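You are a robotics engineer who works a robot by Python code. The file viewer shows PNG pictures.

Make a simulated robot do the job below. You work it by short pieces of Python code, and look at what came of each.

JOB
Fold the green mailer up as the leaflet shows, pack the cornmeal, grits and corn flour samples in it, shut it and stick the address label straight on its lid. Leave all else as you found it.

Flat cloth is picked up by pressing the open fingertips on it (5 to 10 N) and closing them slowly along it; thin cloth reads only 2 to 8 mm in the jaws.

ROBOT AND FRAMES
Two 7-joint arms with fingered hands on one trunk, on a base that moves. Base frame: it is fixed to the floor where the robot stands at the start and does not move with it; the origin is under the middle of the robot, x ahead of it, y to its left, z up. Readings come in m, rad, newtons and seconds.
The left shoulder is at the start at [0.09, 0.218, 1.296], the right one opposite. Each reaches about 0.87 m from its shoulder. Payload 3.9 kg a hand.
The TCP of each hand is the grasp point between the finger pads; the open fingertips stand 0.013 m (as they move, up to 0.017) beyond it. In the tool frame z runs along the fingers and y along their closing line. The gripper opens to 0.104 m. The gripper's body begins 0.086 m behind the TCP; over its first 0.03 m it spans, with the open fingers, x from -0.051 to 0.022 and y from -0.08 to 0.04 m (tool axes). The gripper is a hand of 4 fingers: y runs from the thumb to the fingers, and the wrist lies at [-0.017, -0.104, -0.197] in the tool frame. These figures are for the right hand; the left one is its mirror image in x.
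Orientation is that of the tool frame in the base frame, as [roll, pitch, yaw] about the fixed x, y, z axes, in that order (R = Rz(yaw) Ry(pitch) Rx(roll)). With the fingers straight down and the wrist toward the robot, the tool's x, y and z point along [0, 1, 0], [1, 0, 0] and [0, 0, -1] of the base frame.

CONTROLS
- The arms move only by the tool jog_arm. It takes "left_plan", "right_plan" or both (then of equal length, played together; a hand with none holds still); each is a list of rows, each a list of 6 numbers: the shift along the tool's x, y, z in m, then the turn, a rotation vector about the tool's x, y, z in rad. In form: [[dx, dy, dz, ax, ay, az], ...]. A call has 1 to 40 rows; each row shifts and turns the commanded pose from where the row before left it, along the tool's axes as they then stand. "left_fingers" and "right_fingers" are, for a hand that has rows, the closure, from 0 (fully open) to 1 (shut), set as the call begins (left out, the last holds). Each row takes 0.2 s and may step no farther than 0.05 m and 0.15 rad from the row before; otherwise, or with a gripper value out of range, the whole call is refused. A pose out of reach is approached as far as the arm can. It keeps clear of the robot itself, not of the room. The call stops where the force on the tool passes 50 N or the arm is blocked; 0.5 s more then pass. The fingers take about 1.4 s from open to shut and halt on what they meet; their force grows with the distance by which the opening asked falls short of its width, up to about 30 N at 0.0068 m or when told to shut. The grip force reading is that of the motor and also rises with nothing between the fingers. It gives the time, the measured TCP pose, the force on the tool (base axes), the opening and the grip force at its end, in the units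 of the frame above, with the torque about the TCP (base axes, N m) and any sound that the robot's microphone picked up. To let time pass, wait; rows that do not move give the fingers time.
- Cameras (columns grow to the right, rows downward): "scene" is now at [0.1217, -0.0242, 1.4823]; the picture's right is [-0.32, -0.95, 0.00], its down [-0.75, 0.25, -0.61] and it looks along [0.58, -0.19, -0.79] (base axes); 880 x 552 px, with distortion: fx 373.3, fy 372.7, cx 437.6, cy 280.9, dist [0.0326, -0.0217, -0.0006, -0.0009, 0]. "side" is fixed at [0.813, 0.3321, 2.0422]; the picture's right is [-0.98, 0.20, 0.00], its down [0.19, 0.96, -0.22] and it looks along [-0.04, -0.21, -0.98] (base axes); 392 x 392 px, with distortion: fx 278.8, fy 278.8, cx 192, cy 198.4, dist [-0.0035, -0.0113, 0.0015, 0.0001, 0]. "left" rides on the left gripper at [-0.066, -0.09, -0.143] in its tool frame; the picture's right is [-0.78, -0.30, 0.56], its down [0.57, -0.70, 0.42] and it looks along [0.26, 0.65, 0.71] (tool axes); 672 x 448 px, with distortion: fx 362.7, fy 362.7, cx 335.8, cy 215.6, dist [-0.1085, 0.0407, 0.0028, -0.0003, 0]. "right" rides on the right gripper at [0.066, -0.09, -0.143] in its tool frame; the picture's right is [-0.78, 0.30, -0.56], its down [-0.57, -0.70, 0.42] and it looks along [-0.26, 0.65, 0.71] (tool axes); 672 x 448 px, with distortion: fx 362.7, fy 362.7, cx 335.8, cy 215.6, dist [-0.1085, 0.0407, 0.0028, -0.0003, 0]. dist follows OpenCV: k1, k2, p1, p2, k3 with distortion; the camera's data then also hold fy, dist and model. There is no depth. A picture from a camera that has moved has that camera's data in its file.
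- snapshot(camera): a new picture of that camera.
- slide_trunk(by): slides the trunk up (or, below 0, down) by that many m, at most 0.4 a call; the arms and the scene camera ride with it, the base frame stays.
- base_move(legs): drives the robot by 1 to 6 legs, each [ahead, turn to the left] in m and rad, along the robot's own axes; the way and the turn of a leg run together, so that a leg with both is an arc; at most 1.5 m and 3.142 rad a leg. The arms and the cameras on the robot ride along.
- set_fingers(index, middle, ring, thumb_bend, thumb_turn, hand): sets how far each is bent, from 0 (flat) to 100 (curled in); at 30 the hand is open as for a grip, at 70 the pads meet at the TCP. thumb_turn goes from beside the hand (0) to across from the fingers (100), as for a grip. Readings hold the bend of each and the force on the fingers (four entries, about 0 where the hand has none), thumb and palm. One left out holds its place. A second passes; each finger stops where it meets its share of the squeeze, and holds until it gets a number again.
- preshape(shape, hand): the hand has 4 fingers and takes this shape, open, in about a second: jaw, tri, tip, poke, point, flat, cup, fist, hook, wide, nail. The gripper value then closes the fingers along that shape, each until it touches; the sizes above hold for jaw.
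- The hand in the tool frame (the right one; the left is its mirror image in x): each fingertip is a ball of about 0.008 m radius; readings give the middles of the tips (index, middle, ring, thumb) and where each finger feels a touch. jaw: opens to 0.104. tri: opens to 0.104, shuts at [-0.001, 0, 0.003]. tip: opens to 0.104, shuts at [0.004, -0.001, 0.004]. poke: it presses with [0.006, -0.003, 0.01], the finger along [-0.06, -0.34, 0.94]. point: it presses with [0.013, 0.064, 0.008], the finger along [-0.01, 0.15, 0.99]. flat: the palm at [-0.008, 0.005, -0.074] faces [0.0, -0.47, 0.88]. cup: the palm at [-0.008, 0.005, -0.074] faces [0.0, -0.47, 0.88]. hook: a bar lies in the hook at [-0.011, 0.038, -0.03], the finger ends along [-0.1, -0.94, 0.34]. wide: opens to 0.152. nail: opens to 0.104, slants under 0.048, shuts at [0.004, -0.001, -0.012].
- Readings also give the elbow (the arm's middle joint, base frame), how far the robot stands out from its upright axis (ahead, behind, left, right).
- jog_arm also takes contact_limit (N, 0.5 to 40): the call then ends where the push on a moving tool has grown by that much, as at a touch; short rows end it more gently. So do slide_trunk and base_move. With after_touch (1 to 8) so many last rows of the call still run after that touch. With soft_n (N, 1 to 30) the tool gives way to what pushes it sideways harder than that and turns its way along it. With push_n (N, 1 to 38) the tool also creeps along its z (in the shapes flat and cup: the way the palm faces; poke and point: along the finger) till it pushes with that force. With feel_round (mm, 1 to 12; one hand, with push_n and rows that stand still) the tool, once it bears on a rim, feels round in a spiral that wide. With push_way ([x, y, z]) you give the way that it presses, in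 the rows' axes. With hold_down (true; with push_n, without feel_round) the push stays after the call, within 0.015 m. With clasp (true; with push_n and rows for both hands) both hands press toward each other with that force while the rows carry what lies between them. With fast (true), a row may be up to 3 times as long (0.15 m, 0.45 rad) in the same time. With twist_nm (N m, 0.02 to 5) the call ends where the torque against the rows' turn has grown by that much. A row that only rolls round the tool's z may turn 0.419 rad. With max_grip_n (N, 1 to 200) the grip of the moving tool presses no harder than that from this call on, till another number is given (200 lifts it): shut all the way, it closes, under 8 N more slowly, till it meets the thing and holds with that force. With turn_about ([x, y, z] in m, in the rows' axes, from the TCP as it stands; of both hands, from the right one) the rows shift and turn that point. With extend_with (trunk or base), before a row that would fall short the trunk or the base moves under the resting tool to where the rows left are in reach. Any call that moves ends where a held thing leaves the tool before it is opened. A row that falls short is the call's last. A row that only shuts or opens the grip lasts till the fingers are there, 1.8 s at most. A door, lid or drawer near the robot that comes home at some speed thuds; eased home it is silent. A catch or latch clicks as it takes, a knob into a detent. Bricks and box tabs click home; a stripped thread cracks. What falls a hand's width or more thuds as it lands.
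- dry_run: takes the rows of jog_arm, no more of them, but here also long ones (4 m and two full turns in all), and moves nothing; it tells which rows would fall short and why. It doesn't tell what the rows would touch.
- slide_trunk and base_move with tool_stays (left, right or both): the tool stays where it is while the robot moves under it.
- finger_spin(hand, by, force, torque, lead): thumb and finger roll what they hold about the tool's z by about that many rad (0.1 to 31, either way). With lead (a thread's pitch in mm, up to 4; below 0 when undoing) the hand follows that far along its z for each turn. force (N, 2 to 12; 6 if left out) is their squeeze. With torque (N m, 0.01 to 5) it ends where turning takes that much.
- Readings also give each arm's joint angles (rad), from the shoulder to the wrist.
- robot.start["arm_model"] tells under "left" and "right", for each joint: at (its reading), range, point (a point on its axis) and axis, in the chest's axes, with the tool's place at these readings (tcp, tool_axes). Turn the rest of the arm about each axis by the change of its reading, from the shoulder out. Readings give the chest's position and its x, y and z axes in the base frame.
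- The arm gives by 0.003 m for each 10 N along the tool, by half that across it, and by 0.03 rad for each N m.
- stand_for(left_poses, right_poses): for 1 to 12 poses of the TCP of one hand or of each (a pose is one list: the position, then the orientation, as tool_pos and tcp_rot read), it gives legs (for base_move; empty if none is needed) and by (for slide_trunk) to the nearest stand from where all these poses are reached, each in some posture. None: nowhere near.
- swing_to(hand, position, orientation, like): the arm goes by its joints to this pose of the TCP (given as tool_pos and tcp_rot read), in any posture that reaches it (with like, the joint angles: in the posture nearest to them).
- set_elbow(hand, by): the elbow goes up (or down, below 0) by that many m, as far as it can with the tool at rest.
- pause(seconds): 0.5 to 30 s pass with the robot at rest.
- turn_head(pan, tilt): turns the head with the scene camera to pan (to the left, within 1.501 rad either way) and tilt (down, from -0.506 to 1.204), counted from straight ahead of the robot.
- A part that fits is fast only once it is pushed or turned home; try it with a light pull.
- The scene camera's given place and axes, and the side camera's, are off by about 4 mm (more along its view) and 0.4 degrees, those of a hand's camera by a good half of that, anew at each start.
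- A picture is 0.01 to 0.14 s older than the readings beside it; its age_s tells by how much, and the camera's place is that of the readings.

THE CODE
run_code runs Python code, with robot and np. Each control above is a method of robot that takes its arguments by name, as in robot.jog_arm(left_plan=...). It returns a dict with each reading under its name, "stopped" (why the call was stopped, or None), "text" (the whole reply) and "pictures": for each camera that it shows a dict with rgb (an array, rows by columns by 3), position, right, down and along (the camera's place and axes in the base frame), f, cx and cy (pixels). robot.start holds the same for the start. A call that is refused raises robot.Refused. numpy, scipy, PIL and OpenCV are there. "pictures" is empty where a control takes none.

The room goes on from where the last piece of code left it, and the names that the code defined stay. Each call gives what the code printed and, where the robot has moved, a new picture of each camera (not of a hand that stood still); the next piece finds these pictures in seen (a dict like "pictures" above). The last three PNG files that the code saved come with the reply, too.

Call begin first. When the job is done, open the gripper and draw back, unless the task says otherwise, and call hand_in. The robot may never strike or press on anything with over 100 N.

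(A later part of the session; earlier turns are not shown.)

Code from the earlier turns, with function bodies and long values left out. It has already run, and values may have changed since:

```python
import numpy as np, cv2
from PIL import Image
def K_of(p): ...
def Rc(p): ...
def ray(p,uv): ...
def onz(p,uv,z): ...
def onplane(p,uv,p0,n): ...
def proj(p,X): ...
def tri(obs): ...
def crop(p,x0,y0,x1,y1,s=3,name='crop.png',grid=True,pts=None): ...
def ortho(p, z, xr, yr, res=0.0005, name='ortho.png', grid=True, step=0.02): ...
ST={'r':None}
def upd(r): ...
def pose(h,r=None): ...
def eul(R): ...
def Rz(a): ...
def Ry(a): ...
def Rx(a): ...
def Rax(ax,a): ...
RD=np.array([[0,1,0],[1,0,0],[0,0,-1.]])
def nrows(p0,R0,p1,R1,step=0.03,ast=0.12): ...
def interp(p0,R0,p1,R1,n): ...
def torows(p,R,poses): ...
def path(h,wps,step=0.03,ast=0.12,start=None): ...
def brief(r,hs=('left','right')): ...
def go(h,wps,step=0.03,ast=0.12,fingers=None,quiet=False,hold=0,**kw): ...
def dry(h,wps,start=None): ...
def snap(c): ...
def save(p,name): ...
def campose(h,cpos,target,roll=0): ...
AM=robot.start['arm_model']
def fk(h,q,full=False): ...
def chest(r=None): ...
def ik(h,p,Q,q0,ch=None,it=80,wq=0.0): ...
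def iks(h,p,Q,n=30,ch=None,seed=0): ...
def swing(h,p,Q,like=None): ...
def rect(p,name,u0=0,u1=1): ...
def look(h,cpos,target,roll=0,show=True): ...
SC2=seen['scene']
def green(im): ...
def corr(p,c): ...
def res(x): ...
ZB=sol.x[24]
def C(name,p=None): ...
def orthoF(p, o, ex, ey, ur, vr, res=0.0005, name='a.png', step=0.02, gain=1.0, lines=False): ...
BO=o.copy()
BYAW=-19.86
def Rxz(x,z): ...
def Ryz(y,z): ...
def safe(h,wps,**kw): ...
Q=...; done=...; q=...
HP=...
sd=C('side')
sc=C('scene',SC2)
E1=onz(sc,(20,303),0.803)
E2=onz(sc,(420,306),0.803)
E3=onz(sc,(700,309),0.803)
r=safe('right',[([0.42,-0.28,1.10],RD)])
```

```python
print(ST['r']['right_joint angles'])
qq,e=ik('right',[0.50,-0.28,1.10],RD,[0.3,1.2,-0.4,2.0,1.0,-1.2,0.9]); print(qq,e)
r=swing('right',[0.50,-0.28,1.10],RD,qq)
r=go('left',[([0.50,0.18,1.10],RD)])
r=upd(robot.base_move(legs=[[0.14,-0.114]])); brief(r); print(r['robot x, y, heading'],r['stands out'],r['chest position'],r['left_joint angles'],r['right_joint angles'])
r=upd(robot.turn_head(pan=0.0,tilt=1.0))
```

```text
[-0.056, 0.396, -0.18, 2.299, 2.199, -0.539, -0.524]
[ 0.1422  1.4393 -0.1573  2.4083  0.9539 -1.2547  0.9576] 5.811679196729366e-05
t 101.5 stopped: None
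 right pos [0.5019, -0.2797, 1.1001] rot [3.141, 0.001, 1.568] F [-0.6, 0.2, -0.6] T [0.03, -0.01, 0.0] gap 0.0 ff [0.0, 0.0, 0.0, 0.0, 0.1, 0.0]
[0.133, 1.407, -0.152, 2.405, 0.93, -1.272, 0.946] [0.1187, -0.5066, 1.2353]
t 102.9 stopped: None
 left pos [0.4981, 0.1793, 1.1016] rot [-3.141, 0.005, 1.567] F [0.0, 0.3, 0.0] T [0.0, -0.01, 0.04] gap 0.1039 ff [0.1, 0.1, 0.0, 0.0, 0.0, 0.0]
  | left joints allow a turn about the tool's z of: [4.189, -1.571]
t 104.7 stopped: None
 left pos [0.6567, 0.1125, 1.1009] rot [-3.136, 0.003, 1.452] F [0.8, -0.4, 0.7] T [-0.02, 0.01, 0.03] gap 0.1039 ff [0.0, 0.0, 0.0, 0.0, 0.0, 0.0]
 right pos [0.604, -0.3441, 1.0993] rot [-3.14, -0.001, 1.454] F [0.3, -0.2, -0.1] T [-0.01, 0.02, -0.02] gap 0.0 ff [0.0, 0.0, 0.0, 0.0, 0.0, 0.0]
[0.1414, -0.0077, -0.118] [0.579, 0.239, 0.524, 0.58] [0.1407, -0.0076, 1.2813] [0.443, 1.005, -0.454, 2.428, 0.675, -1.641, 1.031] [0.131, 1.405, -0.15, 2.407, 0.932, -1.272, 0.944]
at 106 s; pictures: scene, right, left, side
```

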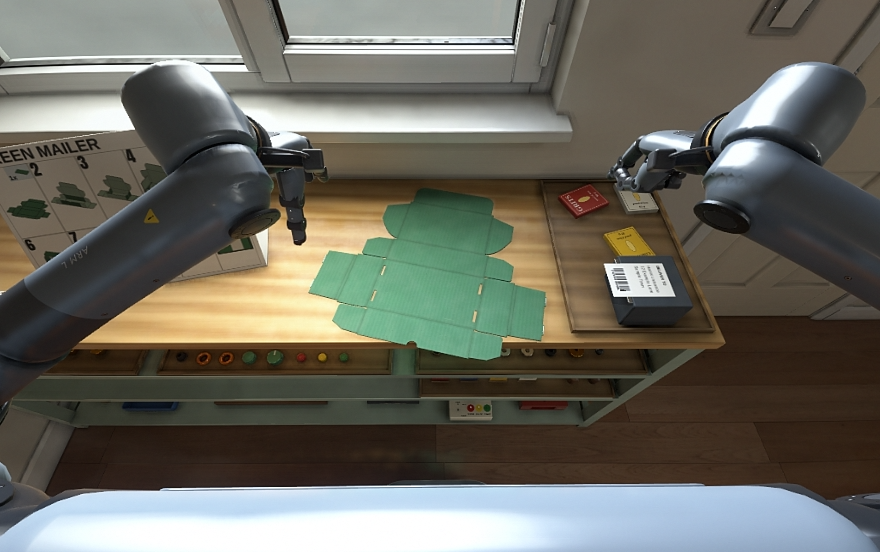

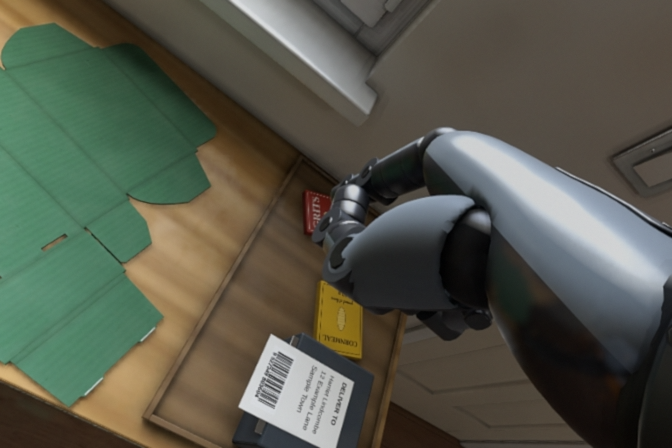

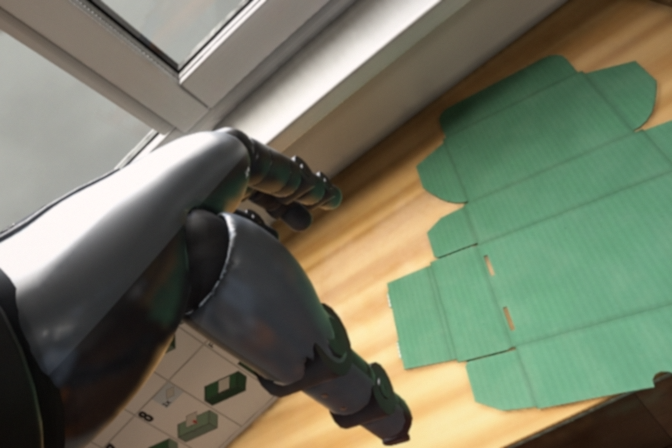

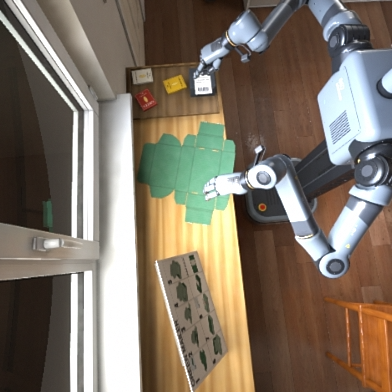

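```python
lib4=r'''
def mir(P): return [(-a,b) for a,b in P]
ear=[(112,67),(168,67),(172,71),(172,109),(148,122.5),(112,125)]
side=[(115,-65.5),(179,-65.5),(179,65.5),(115,65.5)]
spine=[(179,-61),(185,-61),(185,61),(179,61)]
inner=[(185,-61),(246.5,-58.5),(246.5,58.5),(185,61)]
wing=[(105,130),(120,134),(133,143),(145,158),(159,182),(159,226),(105,245)]
# name: (parent, hinge point, hinge axis, polygon)
PAN={'base':(None,None,None,[(-115,-64.5),(115,-64.5),(115,64.5),(-115,64.5)]),
 'F':('base',(0,-64.5),(-1,0),[(-112,-64.5),(112,-64.5),(112,-127.5),(-112,-127.5)]),
 'B':('base',(0,64.5),(1,0),[(-112,64.5),(112,64.5),(112,128),(-112,128)]),
 'FR':('F',(112,0),(0,-1),[(a,-b) for a,b in ear]),'FL':('F',(-112,0),(0,1),[(-a,-b) for a,b in ear]),
 'BR':('B',(112,0),(0,-1),ear),'BL':('B',(-112,0),(0,1),mir(ear)),
 'R':('base',(115,0),(0,-1),side),'L':('base',(-115,0),(0,1),mir(side)),
 'Rs':('R',(179,0),(0,-1),spine),'Ls':('L',(-179,0),(0,1),mir(spine)),
 'Ri':('Rs',(185,0),(0,-1),inner),'Li':('Ls',(-185,0),(0,1),mir(inner)),
 'lid':('B',(0,128),(1,0),[(-105,128),(105,128),(105,252),(-105,252)]),
 'WR':('lid',(105,0),(0,-1),wing),'WL':('lid',(-105,0),(0,1),mir(wing)),
 'T':('lid',(0,252),(1,0),[(-100,252),(100,252),(100,292),(96,303),(85,309),(-85,309),(-96,303),(-100,292)])}
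def bframe(S):
    R=Rz(S['yaw']-90); return np.array([S['x'],S['y'],S['z']]),R   # columns u,v,w ; yaw = direction of v
def xforms(S):
    o,R=bframe(S); T={'base':(R,o)}
    for k,(par,hp,ax,poly) in PAN.items():
        if par is None: continue
        Rp,tp=T[par]; Rh=Rax([ax[0],ax[1],0],S.get(k,0.)); c=np.array([hp[0],hp[1],0])*1e-3
        T[k]=(Rp@Rh,tp+Rp@(c-Rh@c))
    return T
def ppt(S,k,u,v,w=0,T=None):
    R,t=(T or xforms(S))[k]; return t+R@np.array([u,v,w])*1e-3
def polys(S):
    T=xforms(S); return {k:np.array([T[k][1]+T[k][0]@np.array([a,b,0])*1e-3 for a,b in PAN[k][3]]) for k in PAN}
def W(u,v,w,S=None):
    o,R=bframe(S or BX); return o+R@np.array([u,v,w])*1e-3
def B_(p,S=None):
    o,R=bframe(S or BX); return (R.T@(np.array(p)-o).T).T*1e3
def WD(d,S=None): return bframe(S or BX)[1]@np.array(d,float)
def overlay(p,S=None,name='ov.png',s=None,pad=25,gain=1.0,extra=None,draw=True,only=None,maxw=1000):
    S=S or BX; P=polys(S); H,Wd=p['rgb'].shape[:2]
    def okp(X):
        Y=(X-np.array(p['position']))@Rc(p).T; return (Y[:,2]>0.02)&(np.hypot(Y[:,0],Y[:,1])<1.6*Y[:,2])
    al=np.vstack([v for k,v in P.items() if only is None or k in only]); uv=proj(p,al[okp(al)])
    x0,y0=np.maximum(uv.min(0)-pad,0).astype(int); x1,y1=np.minimum(uv.max(0)+pad,[Wd,H]).astype(int)
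    s=s or min(maxw/(x1-x0),0.85*maxw/(y1-y0),6)
    c=cv2.resize(np.clip(p['rgb'][y0:y1,x0:x1]*gain,0,255).astype(np.uint8),None,fx=s,fy=s,interpolation=cv2.INTER_CUBIC)
    f=lambda X:((proj(p,X)-[x0,y0]+0.5)*s*16).astype(np.int32)
    if draw:
      for k,v in P.items():
        for a,b in zip(v,np.roll(v,-1,0)):
            X=np.linspace(a,b,8); X=X[okp(X)]
            if len(X)>1: cv2.polylines(c,[f(X)],False,(255,0,255),1,cv2.LINE_AA,4)
    if extra is not None:
        for q in f(np.array(extra)): cv2.circle(c,(int(q[0]),int(q[1])),48,(255,0,0),-1,cv2.LINE_AA,4)
    st=20 if s>=2.5 else 50
    for x in range((x0//st+1)*st,x1,st):
        X=int((x-x0+0.5)*s); cv2.line(c,(X,0),(X,8),(255,255,0),1); cv2.putText(c,str(x),(X-12,20),0,0.38,(255,255,0),1)
    for y in range((y0//st+1)*st,y1,st):
        Y=int((y-y0+0.5)*s); cv2.line(c,(0,Y),(8,Y),(255,255,0),1); cv2.putText(c,str(y),(10,Y+4),0,0.38,(255,255,0),1)
    if name: Image.fromarray(c).save(name)
    OVI[name]=(x0,y0,s,p)
    return c
OVI={}
def ovpx(name,X,Y):
    x0,y0,s,p=OVI[name]; return (p,(x0+X/s-0.5,y0+Y/s-0.5))
'''
open('lib4.py','w').write(lib4); exec(lib4)
BX=dict(x=BO[0],y=BO[1],z=ZB,yaw=BYAW)
overlay(C('scene'),name='a.png'); overlay(C('left'),name='b.png'); overlay(C('right'),name='c.png',gain=1.4)
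```

```text
at 106 s; pictures: a.png, b.png, c.png
```

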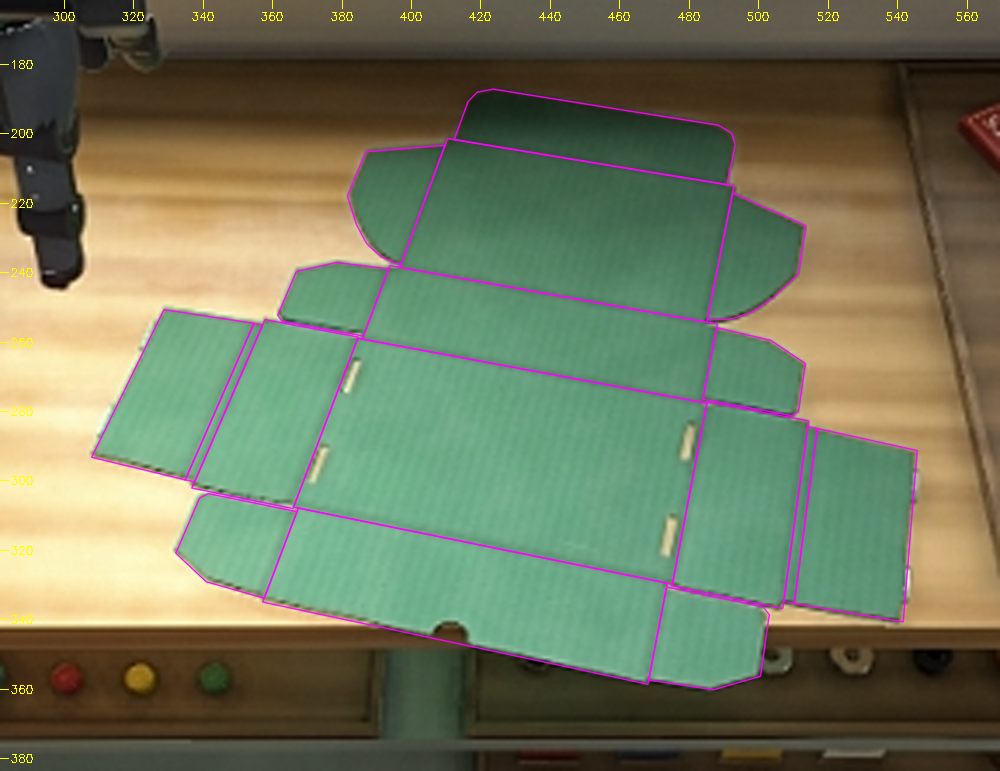

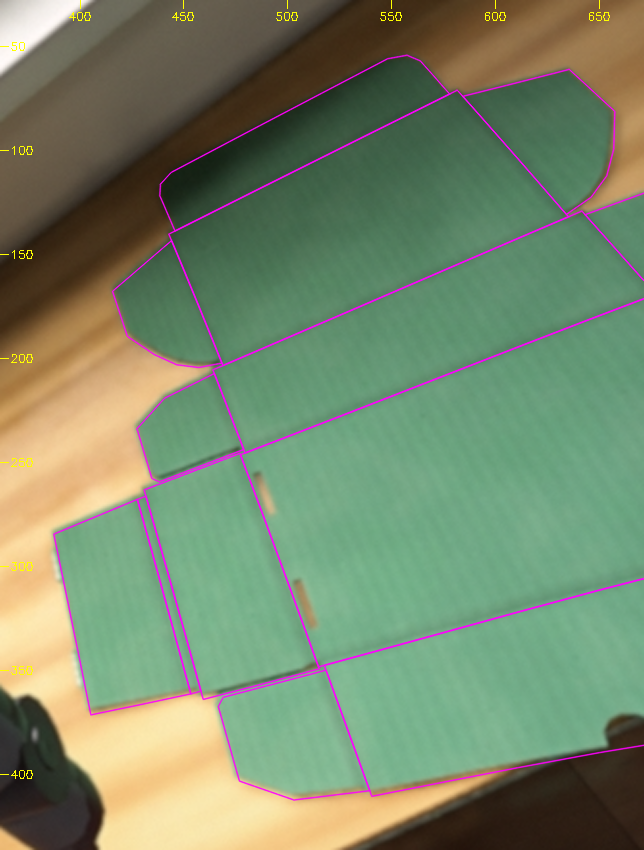

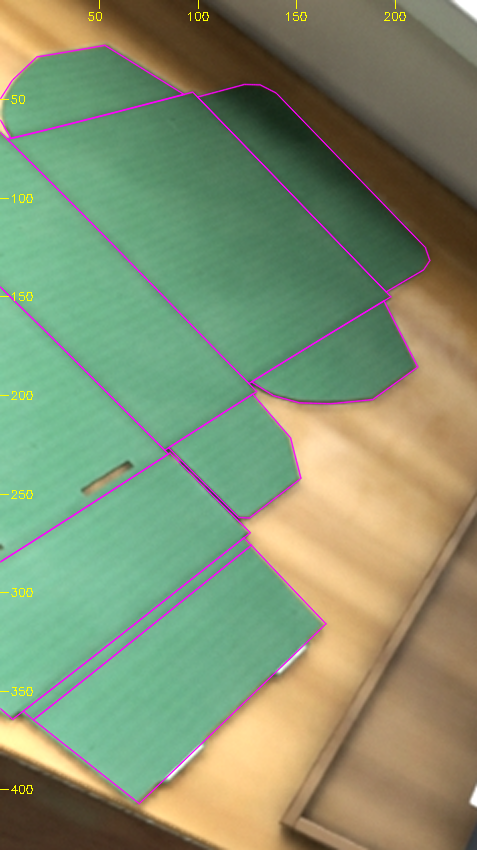

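```python
lib5=r'''
from scipy.optimize import brentq
MCP=np.array([[0.011,0.028,-0.080],[-0.011,0.031,-0.079],[-0.033,0.028,-0.080]])
THB=np.array([0.010,-0.025,-0.098])
def chain(base,tip,L,bulge,k=0.7):
    d=tip-base; D=np.linalg.norm(d); e=d/D; n=bulge-e*(bulge@e); n/=np.linalg.norm(n)
    def P(a):
        an=np.array([0,-a,-a*(1+k)]); return np.cumsum(np.stack([L*np.cos(an),L*np.sin(an)],1),0)
    a=0. if D>=L.sum() else (brentq(lambda a:np.linalg.norm(P(a)[-1])-D,0,2.0) if np.linalg.norm(P(2.0)[-1])<D else 2.0)
    p=P(a); f=-np.arctan2(p[-1,1],p[-1,0]); p=p@np.array([[np.cos(f),np.sin(f)],[-np.sin(f),np.cos(f)]])
    return [base]+[base+e*q[0]+n*q[1] for q in p[:2]]+[tip]
def handsph(h,tips):
    m=np.array([1 if h=='right' else -1,1,1.]); tips=np.array(tips)*m; S=[]; N=[]
    def seg(a,b,r0,r1,n,name):
        for t in np.linspace(0,1,n): S.append(np.r_[np.array(a)+(np.array(b)-np.array(a))*t,r0+(r1-r0)*t]); N.append(name)
    for i,nm in enumerate(('idx','mid','ring')):
        d=tips[i]-MCP[i]; c=chain(MCP[i],tips[i],np.array([.045,.025,.018]),np.array([0,d[2],-d[1]]))
        seg(c[0],c[1],.0105,.0095,6,nm+'1'); seg(c[1],c[2],.009,.0085,4,nm+'2'); seg(c[2],c[3]+(c[2]-c[3])*0.4,.0085,.008,3,nm+'3'); seg(c[3],c[3],.008,.008,1,nm+'T')
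        seg(MCP[i]+[0,-.008,-.004],[MCP[i][0]*0.7-.004,-.05,-.118],.013,.018,7,'palm')
    d=tips[3]-THB; c=chain(THB,tips[3],np.array([.048,.032,.022]),np.array([0.15*np.linalg.norm(d),-d[2],d[1]]),1.0)
    seg(c[0],c[1],.016,.012,6,'th1'); seg(c[1],c[2],.011,.010,4,'th2'); seg(c[2],c[3]+(c[2]-c[3])*0.4,.0095,.0085,3,'th3'); seg(c[3],c[3],.0085,.0085,1,'thT')
    seg([-.017,-.055,-.132],[-.017,-.068,-.15],.034,.034,2,'flange'); seg([-.017,-.085,-.172],[-.017,-.104,-.197],.042,.052,2,'wrist')
    seg([.01,-.07,-.14],[.066,-.095,-.15],.009,.009,5,'stalk'); seg([.068,-.094,-.150],[.07,-.1,-.156],.02,.02,2,'cam')
    S=np.array(S); S[:,:3]*=m; return S,np.array(N)
def tips(h): return np.array(ST['r'][h+'_fingertips'])
def wsph(h,p=None,R=None,tp=None,q=None):
    if p is None: p,R=pose(h)
    S,N=handsph(h,tips(h) if tp is None else tp); S=S.copy(); S[:,:3]=S[:,:3]@R.T+p
    if q is not None:
        c,Cc=chest(); pts=fk(h,q,True)[2]@Cc.T+c; ex=[]
        w0=pts[4]+Cc@fk(h,q,True)[3][4]*((pts[5]-pts[4])@(Cc@fk(h,q,True)[3][4]))
        for t in np.linspace(0,1,8): ex.append(np.r_[pts[3]+(w0-pts[3])*t,0.055-0.012*t])
        S=np.vstack([S,ex]); N=np.r_[N,['fore']*8]
    return S,N
def polydist(P2,poly):
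    poly=np.array(poly,float)*1e-3; a=poly; b=np.roll(poly,-1,0); e=b-a
    t=np.clip(((P2[:,None]-a)*e).sum(2)/(e*e).sum(1),0,1); d=np.linalg.norm(P2[:,None]-a-t[...,None]*e,axis=2).min(1)
    cr=e[:,0]*(P2[:,None,1]-a[:,1])-e[:,1]*(P2[:,None,0]-a[:,0]); ins=(cr>=0).all(1)|(cr<=0).all(1)
    return np.where(ins,0,d)
TBO=np.array([0.5515,0,0.803]); TBR=Rz(-6.55)   # table frame: x into table, y left
def boxd(S,o,R,lo,hi):
    L=(S[:,:3]-o)@R; d=np.maximum(np.maximum(np.array(lo)-L,L-np.array(hi)),0); ins=np.minimum(L-lo,hi-L).min(1)
    return np.where(ins>0,-ins,np.linalg.norm(d,axis=1))-S[:,3]
OBST={'table':([0,-0.62,-0.8],[0.48,1.4,0]),'sill':([0.41,-0.37,0.14],[0.7,1.3,0.18]),'wall':([0.48,-2,-0.8],[0.7,2,1.5]),
      'tray':([0.02,-0.62,0],[0.48,-0.32,0.018]),'disp':([0.025,-0.60,0],[0.16,-0.42,0.10]),'leaf':([0.10,0.32,0],[0.32,0.76,0.29])}
def clear(h,p=None,R=None,S=None,tp=None,q=None,other=None,thr=0.008):
    s,N=wsph(h,p,R,tp,q); out={}
    if S is not None:
        for k,(Rk,tk) in xforms(S).items():
            L=(s[:,:3]-tk)@Rk; d=np.hypot(polydist(L[:,:2],PAN[k][3]),L[:,2]+0.001)-0.001-s[:,3]; i=d.argmin(); out[k]=(d[i],N[i])
    for k,(lo,hi) in OBST.items():
        d=boxd(s,TBO,TBR,lo,hi); i=d.argmin(); out[k]=(d[i],N[i])
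    if other is not None:
        s2,N2=other; D=np.linalg.norm(s[:,None,:3]-s2[None,:,:3],axis=2)-s[:,None,3]-s2[None,:,3]; i,j=np.unravel_index(D.argmin(),D.shape); out['other:'+N2[j]]=(D[i,j],N[i])
    return ' '.join('%s/%s:%.0f'%(k,n,d*1000) for k,(d,n) in out.items() if d<(thr if (k in PAN or k=='table') else 0.025))
def qof(h): return np.array(ST['r'][h+'_joint angles'])
def track(h,poses,q0=None,ch=None):
    q=qof(h) if q0 is None else np.array(q0); lo,hi=np.array(AM[h]['range']).T; out=[]
    for p,R in poses:
        q,e=ik(h,p,R,q,ch); out.append((q,e,np.minimum(q-lo,hi-q).min()))
    return out
def Rf(fdir,back,fl=(0,0.40,0.915)):
    # tool orientation with the tool-frame direction fl along fdir, and the finger's back toward `back`
    A=Ryz(back,fdir); Bq=Ryz([0,1,0],fl); return A@Bq.T
def at(X,R,loc): return (np.array(X)-R@np.array(loc),R)
def bdir(az,el):
    # box-frame direction: az degrees left of +v, el degrees below horizontal
    a,e=np.radians([az,el]); return WD([-np.sin(a)*np.cos(e),np.cos(a)*np.cos(e),-np.sin(e)])
def tipw(h,i=0):
    p,R=pose(h); return p+R@tips(h)[i]
'''
open('lib5.py','w').write(lib5); exec(lib5)
ims=[]
for s,(p,(a,A),ft) in HP.items():
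    im=orthoF(p,a+A[:,0]*0.01,A[:,1],-A[:,2],(-0.16,0.12),(-0.04,0.24),0.0005,None,gain=1.6)
    for x,y,z,rad in handsph('right',ft)[0]: cv2.circle(im,(int((y+0.16)/0.0005),int((0.24+z)/0.0005)),int(rad/0.0005),(255,0,255),1)
    ims.append(im)
Image.fromarray(np.vstack([np.hstack(ims[:2]),np.hstack(ims[2:])])).save('a.png')
print(tips('right'),tips('left'))
```

```text
[[ 0.0123  0.0586  0.0038]
 [-0.0107 -0.0056 -0.0564]
 [-0.0303 -0.0103 -0.0606]
 [ 0.0178  0.0301 -0.0256]] [[-0.012   0.0592  0.003 ]
 [ 0.0113  0.06    0.004 ]
 [ 0.0356  0.0597 -0.0001]
 [-0.0002 -0.0603  0.0012]]
at 106 s; pictures: a.png
```

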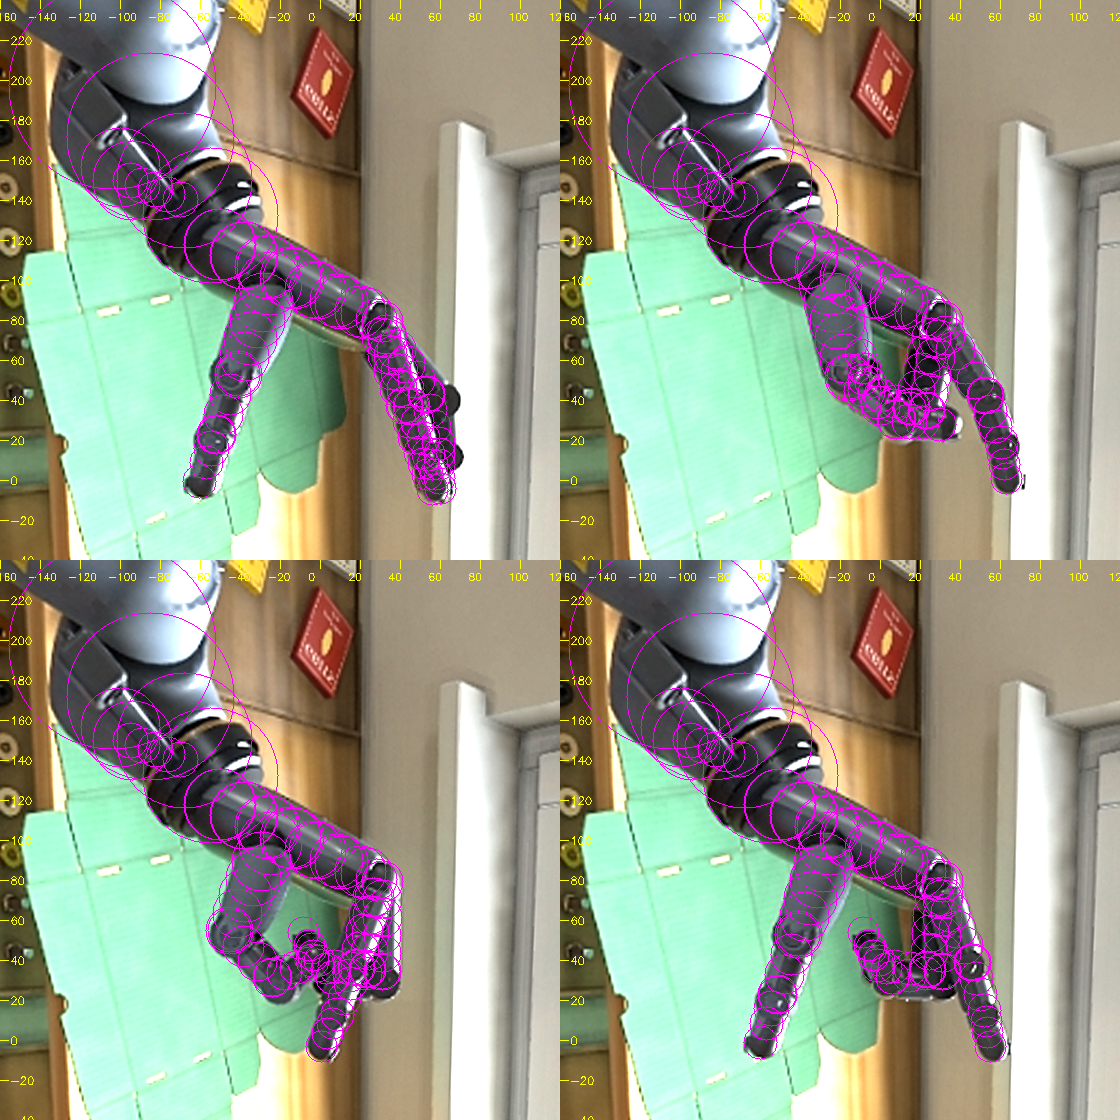

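```python
for az in (-50,-70,-90):
    Q=Ryz(bdir(az,0),[0,0,-1]); q=W(-10,15,14)
    ps=path('left',[(q+[0,0,0.1],Q),(q,Q)])
    t=track('left',ps); print(az,t[-1],min(a[2] for a in t),dry('left',[(q+[0,0,0.1],Q),(q,Q)])['text'].split('\n')[0])
    print(clear('left',q,Q,dict(BX,F=130),q=t[-1][0]))
QL=Ryz(bdir(-70,0),[0,0,-1]); qL=W(-10,15,14); tl=track('left',path('left',[(qL+[0,0,0.1],QL),(qL,QL)])); oL=wsph('left',qL,QL,q=tl[-1][0])
def arcF(th,u,rho=48,off=10):
    t=np.radians(th); return W(u,-64.5-rho*np.cos(t)-off*np.sin(t),rho*np.sin(t)-off*np.cos(t))
tr=tips('right')[0]
for az in (20,35):
    wp=[at(W(90,-160,40),Rf(bdir(az,35),[0,0,1]),tr),at(W(90,-145,-22),Rf(bdir(az,30),[0,0,1]),tr),at(W(85,-120,-16),Rf(bdir(az,30),[0,0,1]),tr)]
    ths=[0,0,0]
    for th in range(0,131,15):
        wp.append(at(arcF(th,80),Rf(bdir(az,30+th*0.15),[0,0,1]),tr)); ths.append(th)
    print(dry('right',wp)['text'].split('\n')[0])
    t=track('right',path('right',wp[:1])); t=track('right',wp,t[-1][0])
    for w,th,a in zip(wp,ths,t): print(th,np.round(a[0],2),round(a[2],2),clear('right',*w,dict(BX,F=th),q=a[0],other=oL))
```

```text
-50 (array([ 0.6111,  0.6085, -1.0158,  1.5875,  0.9674, -0.7923, -0.2051]), np.float64(6.943576782411878e-06), np.float64(0.9257926599731328)) 0.11451910470211146 every row is in reach
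base/midT:2 F/th2:-5 B/midT:2 table/midT:4
-70 (array([ 0.6874,  0.5567, -0.9619,  1.45  ,  1.3108, -0.9376, -0.7518]), np.float64(8.909302391845253e-06), np.float64(0.9581330028485056)) 0.10726814265645412 every row is in reach
base/midT:2 B/ringT:6 table/midT:4
-90 (array([ 0.7803,  0.4611, -0.929 ,  1.2472,  1.4995, -1.1536, -1.1933]), np.float64(1.2991018614252558e-05), np.float64(0.8535116825094173)) 0.10431449335965848 every row is in reach
base/midT:2 table/midT:4
every row is in reach
0 [-1.13 -0.17 -0.68  2.1   0.38  0.04 -0.92] 0.02 
0 [-0.87 -0.05 -0.6   1.81  0.51  0.3  -0.83] 0.28 
0 [-0.83 -0.1  -0.57  1.81  0.5   0.23 -0.85] 0.3 F/idx3:-1 table/idxT:4
0 [-0.83 -0.13 -0.56  1.83  0.5   0.2  -0.87] 0.27 F/idx2:-8 table/idxT:-4
15 [-0.91 -0.2  -0.56  1.91  0.47  0.09 -0.91] 0.2 F/idx2:-7 table/idxT:-2
30 [-0.98 -0.28 -0.56  1.98  0.43 -0.02 -0.95] 0.12 F/idx2:-3
45 [-1.03 -0.37 -0.58  2.03  0.36 -0.12 -0.97] 0.04 F/idxT:0
60 [-1.03 -0.38 -0.61  2.01 -0.08 -0.13 -0.55] 0.02 F/idxT:0
75 [-0.99 -0.38 -0.61  2.   -0.33 -0.19 -0.29] 0.02 F/idxT:-0
90 [-0.94 -0.38 -0.6   2.01 -0.43 -0.28 -0.18] 0.02 F/idxT:0
105 [-0.88 -0.38 -0.59  2.01 -0.47 -0.37 -0.13] 0.02 F/idxT:-0
120 [-0.8  -0.38 -0.56  2.   -0.49 -0.46 -0.09] 0.02 F/idxT:-0
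right hand would fall short: row 1, 2 (row 1: the arm would meet the robot's body; short by 0.257 m and 0.419 rad; another posture of the arm reaches the last pose; with extend_with the robot looks for a place from which the rows are in reach)
0 [-1.03 -0.03 -0.51  2.22  0.86 -0.29 -1.26] 0.12 
0 [-0.59  0.48 -0.71  1.96  1.34  0.29 -1.26] 0.56 
0 [-0.59  0.38 -0.61  1.96  1.43  0.15 -1.4 ] 0.55 F/idx2:-3 table/idxT:4
0 [-0.67  0.21 -0.48  1.97  1.48 -0.04 -1.56] 0.48 F/idx2:-8 FR/ring1:1 table/idxT:-4
15 [-0.81 -0.08 -0.38  2.03  1.11 -0.3  -1.44] 0.32 F/idx2:-8 FR/ring1:4 table/idxT:-2
30 [-0.87 -0.19 -0.38  2.08  0.89 -0.4  -1.33] 0.21 F/idx2:-4 FR/ring1:7
45 [-0.9  -0.28 -0.4   2.13  0.72 -0.48 -1.24] 0.12 F/idx2:-1
60 [-0.91 -0.34 -0.41  2.15  0.56 -0.54 -1.15] 0.06 F/idxT:0
75 [-0.88 -0.38 -0.43  2.17  0.42 -0.6  -1.04] 0.02 F/idxT:-0
90 [-0.83 -0.38 -0.43  2.16  0.28 -0.64 -0.91] 0.02 F/idxT:0
105 [-0.77 -0.38 -0.42  2.15  0.18 -0.68 -0.81] 0.02 F/idxT:-0
120 [-0.7  -0.38 -0.4   2.12  0.1  -0.73 -0.72] 0.02 F/idxT:-0
at 106 s; pictures: scene, side
```

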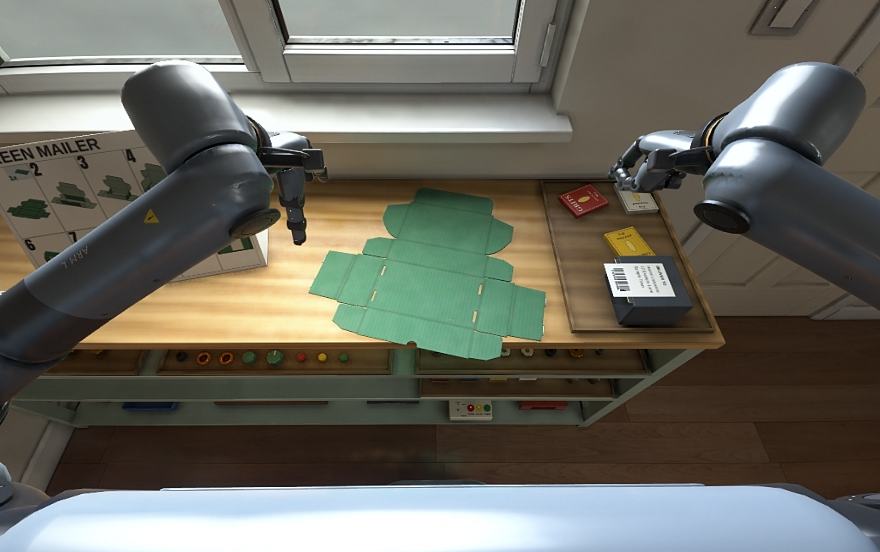

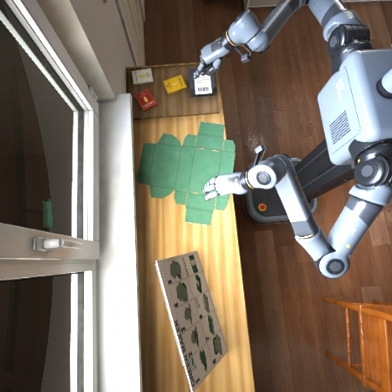

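```python
lib6=r'''
def cleard(h,p,R,S=None,tp=None,q=None,other=None,skip=()):
    s,N=wsph(h,p,R,tp,q); out={}
    k_=~np.isin(N,skip); s=s[k_]; N=N[k_]
    if S is not None:
        for k,(Rk,tk) in xforms(S).items():
            L=(s[:,:3]-tk)@Rk; out[k]=(np.hypot(polydist(L[:,:2],PAN[k][3]),L[:,2]+0.001)-0.001-s[:,3]).min()
    for k,(lo,hi) in OBST.items(): out[k]=boxd(s,TBO,TBR,lo,hi).min()
    if other is not None:
        s2=other[0]; out['other']=(np.linalg.norm(s[:,None,:3]-s2[None,:,:3],axis=2)-s[:,None,3]-s2[None,:,3]).min()
    return out
def bestq(h,poses,n=24,ch=None,show=3):
    res=[]; sg=1 if h=='left' else -1
    for m,q,el in iks(h,*poses[0],n=n,ch=ch):
        t=track(h,poses,q,ch)
        if max(a[1] for a in t)>2e-3: continue
        eo=min(sg*fk(h,a[0],True)[2][3][1] for a in t)
        sc=min(min(a[2] for a in t),0.7)-max(0,0.30-eo)*5-0.03*np.abs(q-qof(h)).sum()
        res.append((sc,q,min(a[2] for a in t),eo))
    res.sort(key=lambda a:-a[0])
    for a in res[:show]: print('  bestq %.2f'%a[0],np.round(a[1],2),'margin %.2f elbow out %.2f'%a[2:])
    return res[0][1] if res else None
def Rfa(az,el,roll=0,fl=(0,0.40,0.915)):
    d=bdir(az,el); return Rf(d,Rax(d,roll)@bdir(az,el-90),fl)
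'''
open('lib6.py','w').write(lib6); exec(lib6)
def planF(az,el,roll,u=80):
    wp=[at(W(u+5,-160,40),Rfa(az,el,roll),tr),at(W(u+5,-148,-20),Rfa(az,el,roll),tr),at(W(u,-126,-16),Rfa(az,el,roll),tr)]; ths=[0,0,0]
    for th in range(0,131,10):
        wp.append(at(arcF(th,u,rho=max(48,58-th*0.25)),Rfa(az,el+(55-el)*th/130,roll),tr)); ths.append(th)
    return wp,ths
for az in (30,45,60):
  for roll in (0,30,-30):
    wp,ths=planF(az,30,roll); m={}
    for w,th in zip(wp,ths):
        for k,v in cleard('right',*w,dict(BX,F=th+5),other=oL,skip=('idxT','idx3','idx2')).items(): m[k]=min(m.get(k,1),v)
    print(az,roll,{k:int(v*1000) for k,v in m.items() if v<0.02}); bestq('right',wp[::3],n=10,show=1)
```

```text
30 0 {'F': 16, 'FR': 16}
  bestq 0.21 [-0.48  0.67 -0.88  1.83 -1.85 -0.6   2.14] margin 0.43 elbow out 0.32
30 30 {'F': 16}
  bestq 0.15 [-0.48  0.58 -0.96  1.78 -1.75 -0.75  2.49] margin 0.37 elbow out 0.31
30 -30 {'F': 13, 'FR': 9}
  bestq 0.18 [-0.5   0.73 -0.78  1.92 -1.87 -0.41  1.69] margin 0.39 elbow out 0.34
45 0 {'F': 11, 'FR': 0}
  bestq -0.44 [-0.87  0.06 -0.38  1.83 -1.17  0.45  0.84] margin 0.28 elbow out 0.20
45 30 {'F': 11, 'FR': 14}
  bestq -0.32 [-0.68  0.51 -0.5   1.95 -2.84 -0.14 -2.84] margin 0.02 elbow out 0.31
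45 -30 {'F': 8, 'FR': -1}
  bestq 0.03 [-0.74  0.32 -0.44  1.89 -1.17  0.36  0.57] margin 0.41 elbow out 0.26
60 0 {'F': 5, 'FR': -9, 'table': 11}
  bestq 0.27 [-0.51  0.71 -0.73  1.95 -0.15  0.19  0.28] margin 0.43 elbow out 0.38
60 30 {'F': 4, 'FR': 2}
  bestq 0.22 [-0.63  0.58 -0.7   2.    0.03  0.1   0.46] margin 0.38 elbow out 0.34
60 -30 {'F': 6, 'FR': -8, 'table': 9}
  bestq 0.37 [-0.41  0.8  -0.71  1.91 -0.54  0.27  0.28] margin 0.55 elbow out 0.39
at 106 s; pictures: none, as the robot has not moved
```

```python
r=safe('left',[(qL+[0,0,0.10],QL),(qL+[0,0,0.012],QL)],quiet=True)
r=go('left',[(qL+[0,0,-0.012],QL)],step=0.002,contact_limit=2)
print('tips',B_(np.array([tipw('left',i) for i in range(4)])))
r=upd(robot.jog_arm(left_plan=[[0]*6]*6,push_n=8,hold_down=True)); brief(r,('left',))
print('tips',B_(np.array([tipw('left',i) for i in range(4)])))
wp,ths=planF(45,30,30)
pre=(wp[0][0]+np.array([0,-0.02,0.08]),wp[0][1])
q0,e=ik('right',*pre,[-0.5,0.9,-0.75,2.1,0.2,0.15,0.3]); print(q0,e)
for a in track('right',wp,q0)[::3]: print(np.round(a[0],2),a[2])
```

```text
t 112.2 stopped: stopped in row 11 (left hand): the force on the tool changed by as much as was asked; the commanded pose now lies on the row's line, as far along as the tool got
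 left pos [0.688, -0.0471, 0.8147] rot [3.138, -0.001, 0.0] F [-0.9, 0.0, -0.1] T [-0.06, 0.02, 0.01] gap 0.1038 ff [0.1, 0.7, 0.1, 0.1, 0.0, 0.0]
  | left_touch: [-, [0.0113, 0.0633, 0.0112], -, -]
  | left joints allow a turn about the tool's z of: [1.047, -2.094]
tips [[ 48.963   23.4428   7.1349]
 [ 41.803   45.631    6.1611]
 [ 33.2531  68.3749  10.2843]
 [-67.4434  -6.0591   8.5174]]
t 113.5 stopped: None
 left pos [0.6884, -0.048, 0.8156] rot [3.125, -0.007, 0.001] F [-1.0, 2.4, 8.1] T [-0.49, -0.09, -0.07] gap 0.1038 ff [0.0, 8.2, 0.1, 0.0, 0.0, 0.0]
  | left_mean force: [-0.73, 1.7, 6.01]
  | left_still pressing with: 8
  | left_touch: [-, [0.0101, 0.0632, 0.012], -, -]
  | right_mean force: [-0.21, 0.11, -0.11]
  | left joints allow a turn about the tool's z of: [1.047, -2.094]
tips [[ 49.6902  24.2061   8.7329]
 [ 42.5182  46.3965   7.9095]
 [ 33.9041  69.0901  12.1739]
 [-66.6948  -5.4126   8.6326]]
[-0.9755  0.2891 -0.6411  2.3076  0.0571 -0.0852  0.1592] 8.280650585785447e-06
[-0.86  0.22 -0.64  2.02  0.13  0.07  0.1 ] 0.28989674727487025
[-0.68  0.19 -0.6   1.8   0.19  0.12  0.12] 0.4757740488071396
[-0.74  0.13 -0.58  1.97  0.12 -0.13  0.11] 0.40922364339117745
[-0.75  0.05 -0.56  2.08  0.03 -0.37  0.12] 0.40630911665276204
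[-0.68 -0.01 -0.54  2.13 -0.04 -0.6   0.15] 0.38361327869526685
[-0.56 -0.06 -0.5   2.11 -0.09 -0.79  0.18] 0.3370126838280785
at 114 s; pictures: scene, left, side
```

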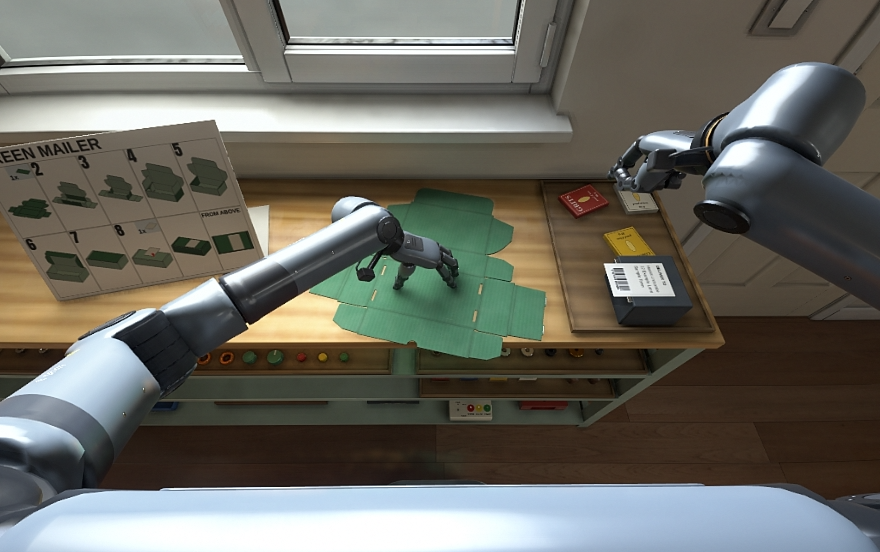

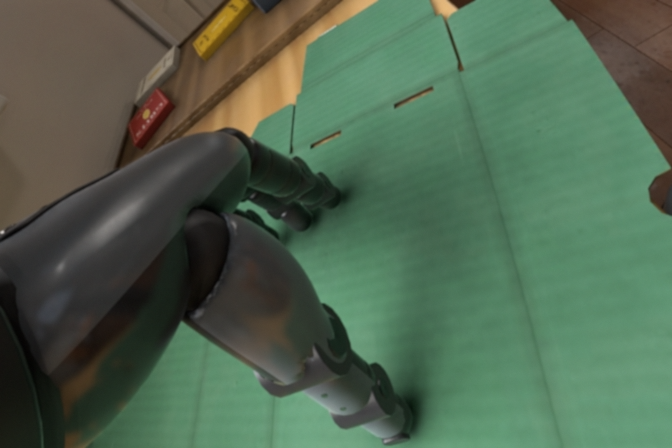

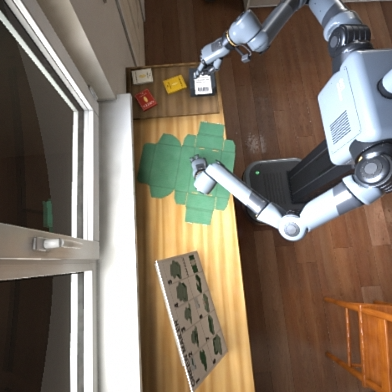

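```python
lib7=r'''
def ikp(h,p,Q,q0,cost,ch=None,n=40):
    # IK, then slide along the self-motion to lower cost(q)
    q,e=ik(h,p,Q,q0,ch); st=0.15
    for i in range(n):
        a,A,pts,axs=fk(h,q,True); J=np.vstack([np.cross(axs,a-pts).T,axs.T]); nv=np.linalg.svd(J)[2][-1]
        c0=cost(q); best=None
        for s in (st,-st):
            q2,e2=ik(h,p,Q,q+s*nv,ch,it=15)
            if e2<1e-3 and cost(q2)<c0-1e-5: c0=cost(q2); best=q2
        if best is None:
            st/=2
            if st<0.03: break
        else: q=best
    return q
def mcost(h,eo=0.42):
    lo,hi=np.array(AM[h]['range']).T; sg=1 if h=='left' else -1
    def c(q):
        m=np.minimum(q-lo,hi-q); el=fk(h,q,True)[2][3]
        return (np.maximum(0,0.8-m)**2).sum()+30*max(0,eo-sg*el[1])**2+5*max(0,el[2]+0.03)**2
    return c
def drytxt(h,wp):
    out=[]
    t=dry(h,wp[:40])['text'].split('\n')[0]; return t
'''
open('lib7.py','w').write(lib7); exec(lib7)
q0=ikp('right',*pre,q0,mcost('right')); print(q0)
mid=(pre[0]+np.array([0.0,-0.05,0.12]),pre[1]); qm=ikp('right',*mid,q0,mcost('right')); print(qm)
for a in track('right',[pre]+wp,qm)[::3]: print(np.round(a[0],2),a[2])
r=swing('right',*mid,qm)
print(drytxt('right',[pre]+wp))
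```

```text
[-0.9588  0.2983 -0.6141  2.1896 -0.5793  0.0297  0.8252]
[-0.9107  0.9652 -0.3906  2.4933 -1.27   -0.2508  2.1085]
[-0.66  0.78 -0.65  2.12 -1.8  -0.3   2.54] 0.3928616027332015
[-0.27  0.67 -0.89  1.59 -2.03 -0.49  2.94] 0.06628423986412679
[-0.43  0.6  -0.7   1.73 -2.   -0.26  2.76] 0.24413473460411605
[-0.69  0.18 -0.36  1.87 -2.04  0.21  2.38] 0.4613566748569984
[-0.74 -0.11 -0.19  1.99 -2.41  0.56  2.5 ] 0.28963361235711454
[-0.66 -0.23 -0.12  2.04 -2.66  0.76  2.62] 0.167718092334695
Traceback (most recent call last):
  File "code27", line 31, in <module>
    r=swing('right',*mid,qm)
Refused: it found no way there; nothing moved
at 114 s; pictures: scene, side
```

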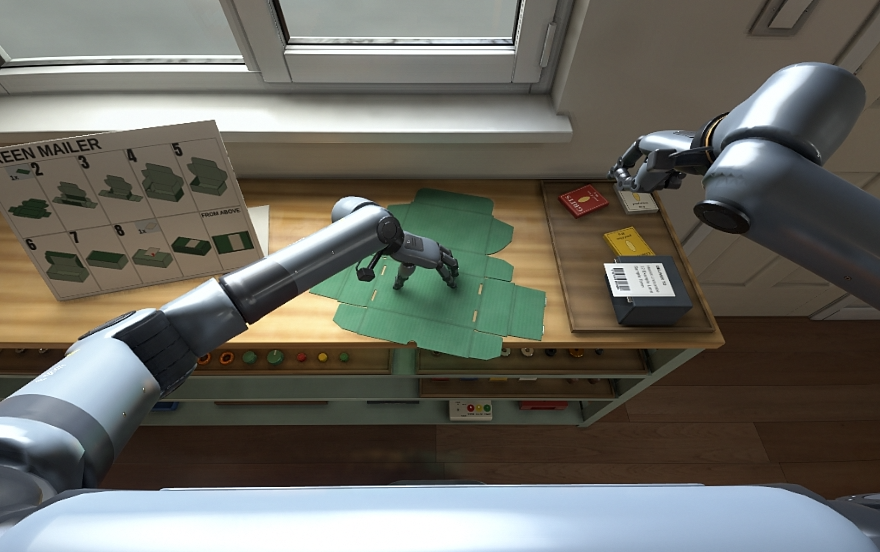

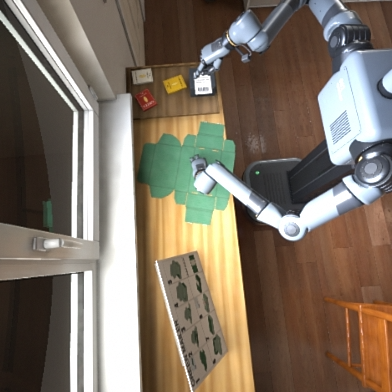

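```python
print(qof('right'))
for az,el,roll in [(45,30,30),(35,30,30),(30,35,20),(30,40,0),(40,40,20)]:
    wp,ths=planF(az,el,roll); pre=(wp[0][0]+np.array([0.0,-0.04,0.12]),wp[0][1])
    print(az,el,roll,drytxt('right',[pre]+wp))
    for dx,dz in [(0,0),(-0.08,-0.05),(-0.1,-0.12)]:
        c,Cc=chest(); ch=(c+Cc@np.array([dx,0,dz]),Cc)
        q1=ikp('right',*wp[0],[-0.5,0.6,-0.6,2,0.2,-0.3,0.2],mcost('right',0.38),ch,n=10)
        t=track('right',wp,q1,ch); print('   ',dx,dz,np.round(t[1][0],2),np.round(t[-1][0],2),'left',round(ik('left',*pose('left'),qof('left'),ch)[0][3],2))
```

```text
[ 0.129  1.405 -0.15   2.407  0.932 -1.272  0.944]
45 30 30 right hand would fall short: row 1, 2, 3, 4, 5, 6, 7, 8, 9, 10, 11, 12, 13, 14, 15, 16, 17, 18 (row 1: joint 1, 2, 7 at its end (1 is at the shoulder); short by 0.096 m and 0.227 rad; another posture of the arm reaches the last pose; with extend_with the robot looks for a place from which the rows are in reach)
    0 0 [-0.7   0.26 -0.64  1.83  0.47  0.16 -0.13] [-0.57 -0.25 -0.44  2.09 -0.08 -0.87 -0.01] left 1.43
    -0.08 -0.05 [-0.62  0.04 -0.43  1.69 -0.98  0.19  1.23] [ 0.21  0.8  -0.93  2.06  0.02 -0.88  1.29] left 1.1
    -0.1 -0.12 [-0.49  0.36 -0.6   1.92 -0.97 -0.12  1.5 ] [ 0.33  0.86 -0.87  2.18  0.21 -1.02  1.26] left 1.14
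35 30 30 right hand would fall short: row 1, 2, 3, 4, 5, 6, 7, 8, 9, 10, 11, 12, 13, 14, 15, 16 (row 1: the arm would meet the robot's body; short by 0.242 m and 0.524 rad; another posture of the arm reaches the last pose; with extend_with the robot looks for a place from which the rows are in reach)
    0 0 [-0.73  0.21 -0.65  1.9   1.1   0.24 -0.76] [-0.68 -0.38 -0.51  2.04 -0.34 -0.74  0.15] left 1.43
    -0.08 -0.05 [-0.75 -0.21 -0.45  1.71 -0.73  0.15  0.78] [-0.16  0.13 -0.58  2.   -0.25 -1.03  0.78] left 1.1
    -0.1 -0.12 [-0.67  0.02 -0.52  1.88 -1.29 -0.06  1.54] [ 0.11  0.42 -0.68  2.13 -0.07 -1.24  1.05] left 1.14
30 35 20 right hand would fall short: row 1, 2, 3, 4, 5, 6, 7, 8, 9, 10, 11, 12, 13, 14, 15, 16 (row 1: the arm would meet the robot's body; short by 0.234 m and 0.436 rad; another posture of the arm reaches the last pose; with extend_with the robot looks for a place from which the rows are in reach)
    0 0 [-0.91 -0.11 -0.57  1.84  0.25  0.11 -0.34] [-0.69 -0.38 -0.52  2.02 -0.39 -0.71  0.08] left 1.43
    -0.08 -0.05 [-0.83 -0.36 -0.35  1.71 -1.32  0.2   1.08] [-0.32 -0.28 -0.09  2.06 -2.84  0.97  2.98] left 1.1
    -0.1 -0.12 [-0.45  0.36 -0.74  1.96 -1.12 -0.5   1.54] [ 0.1   0.39 -0.68  2.12 -0.12 -1.25  0.94] left 1.14
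30 40 0 right hand would fall short: row 1, 2, 3, 4, 5, 6, 7, 8, 9, 10, 11, 12, 13, 14, 15, 16, 17, 18 (row 1: joint 2, 4 at its end (1 is at the shoulder); short by 0.205 m and 0.367 rad; another posture of the arm reaches the last pose; with extend_with the robot looks for a place from which the rows are in reach)
    0 0 [-0.91 -0.12 -0.47  1.75 -0.9   0.14  0.47] [-0.34  0.36 -0.69  2.07 -0.32 -0.81  0.53] left 1.43
    -0.08 -0.05 [-0.36  0.51 -0.8   1.84 -1.12 -0.46  1.42] [ 0.14  0.68 -0.86  2.05 -0.08 -0.97  0.89] left 1.1
    -0.1 -0.12 [-0.26  0.61 -0.86  2.07 -0.79 -0.66  1.17] [ 0.24  0.69 -0.78  2.16  0.08 -1.13  0.81] left 1.14
40 40 20 right hand would fall short: row 1, 2, 3, 4, 5, 6, 7, 8, 9, 10, 11, 12, 13, 14, 15, 16, 17, 18 (row 1: joint 2, 4 at its end (1 is at the shoulder); short by 0.184 m and 0.297 rad; another posture of the arm reaches the last pose; with extend_with the robot looks for a place from which the rows are in reach)
    0 0 [-0.87 -0.08 -0.4   1.71 -1.22  0.23  1.11] [-0.12  0.7  -0.89  2.08 -0.3  -0.8   1.16] left 1.43
    -0.08 -0.05 [-0.42  0.46 -0.72  1.83 -1.02 -0.31  1.51] [ 0.17  0.75 -0.89  2.06 -0.02 -0.91  1.15] left 1.1
    -0.1 -0.12 [-0.19  0.73 -0.9   2.07 -0.75 -0.61  1.52] [ 0.35  0.86 -0.89  2.18  0.16 -1.03  1.19] left 1.14
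at 114 s; pictures: scene, side
```

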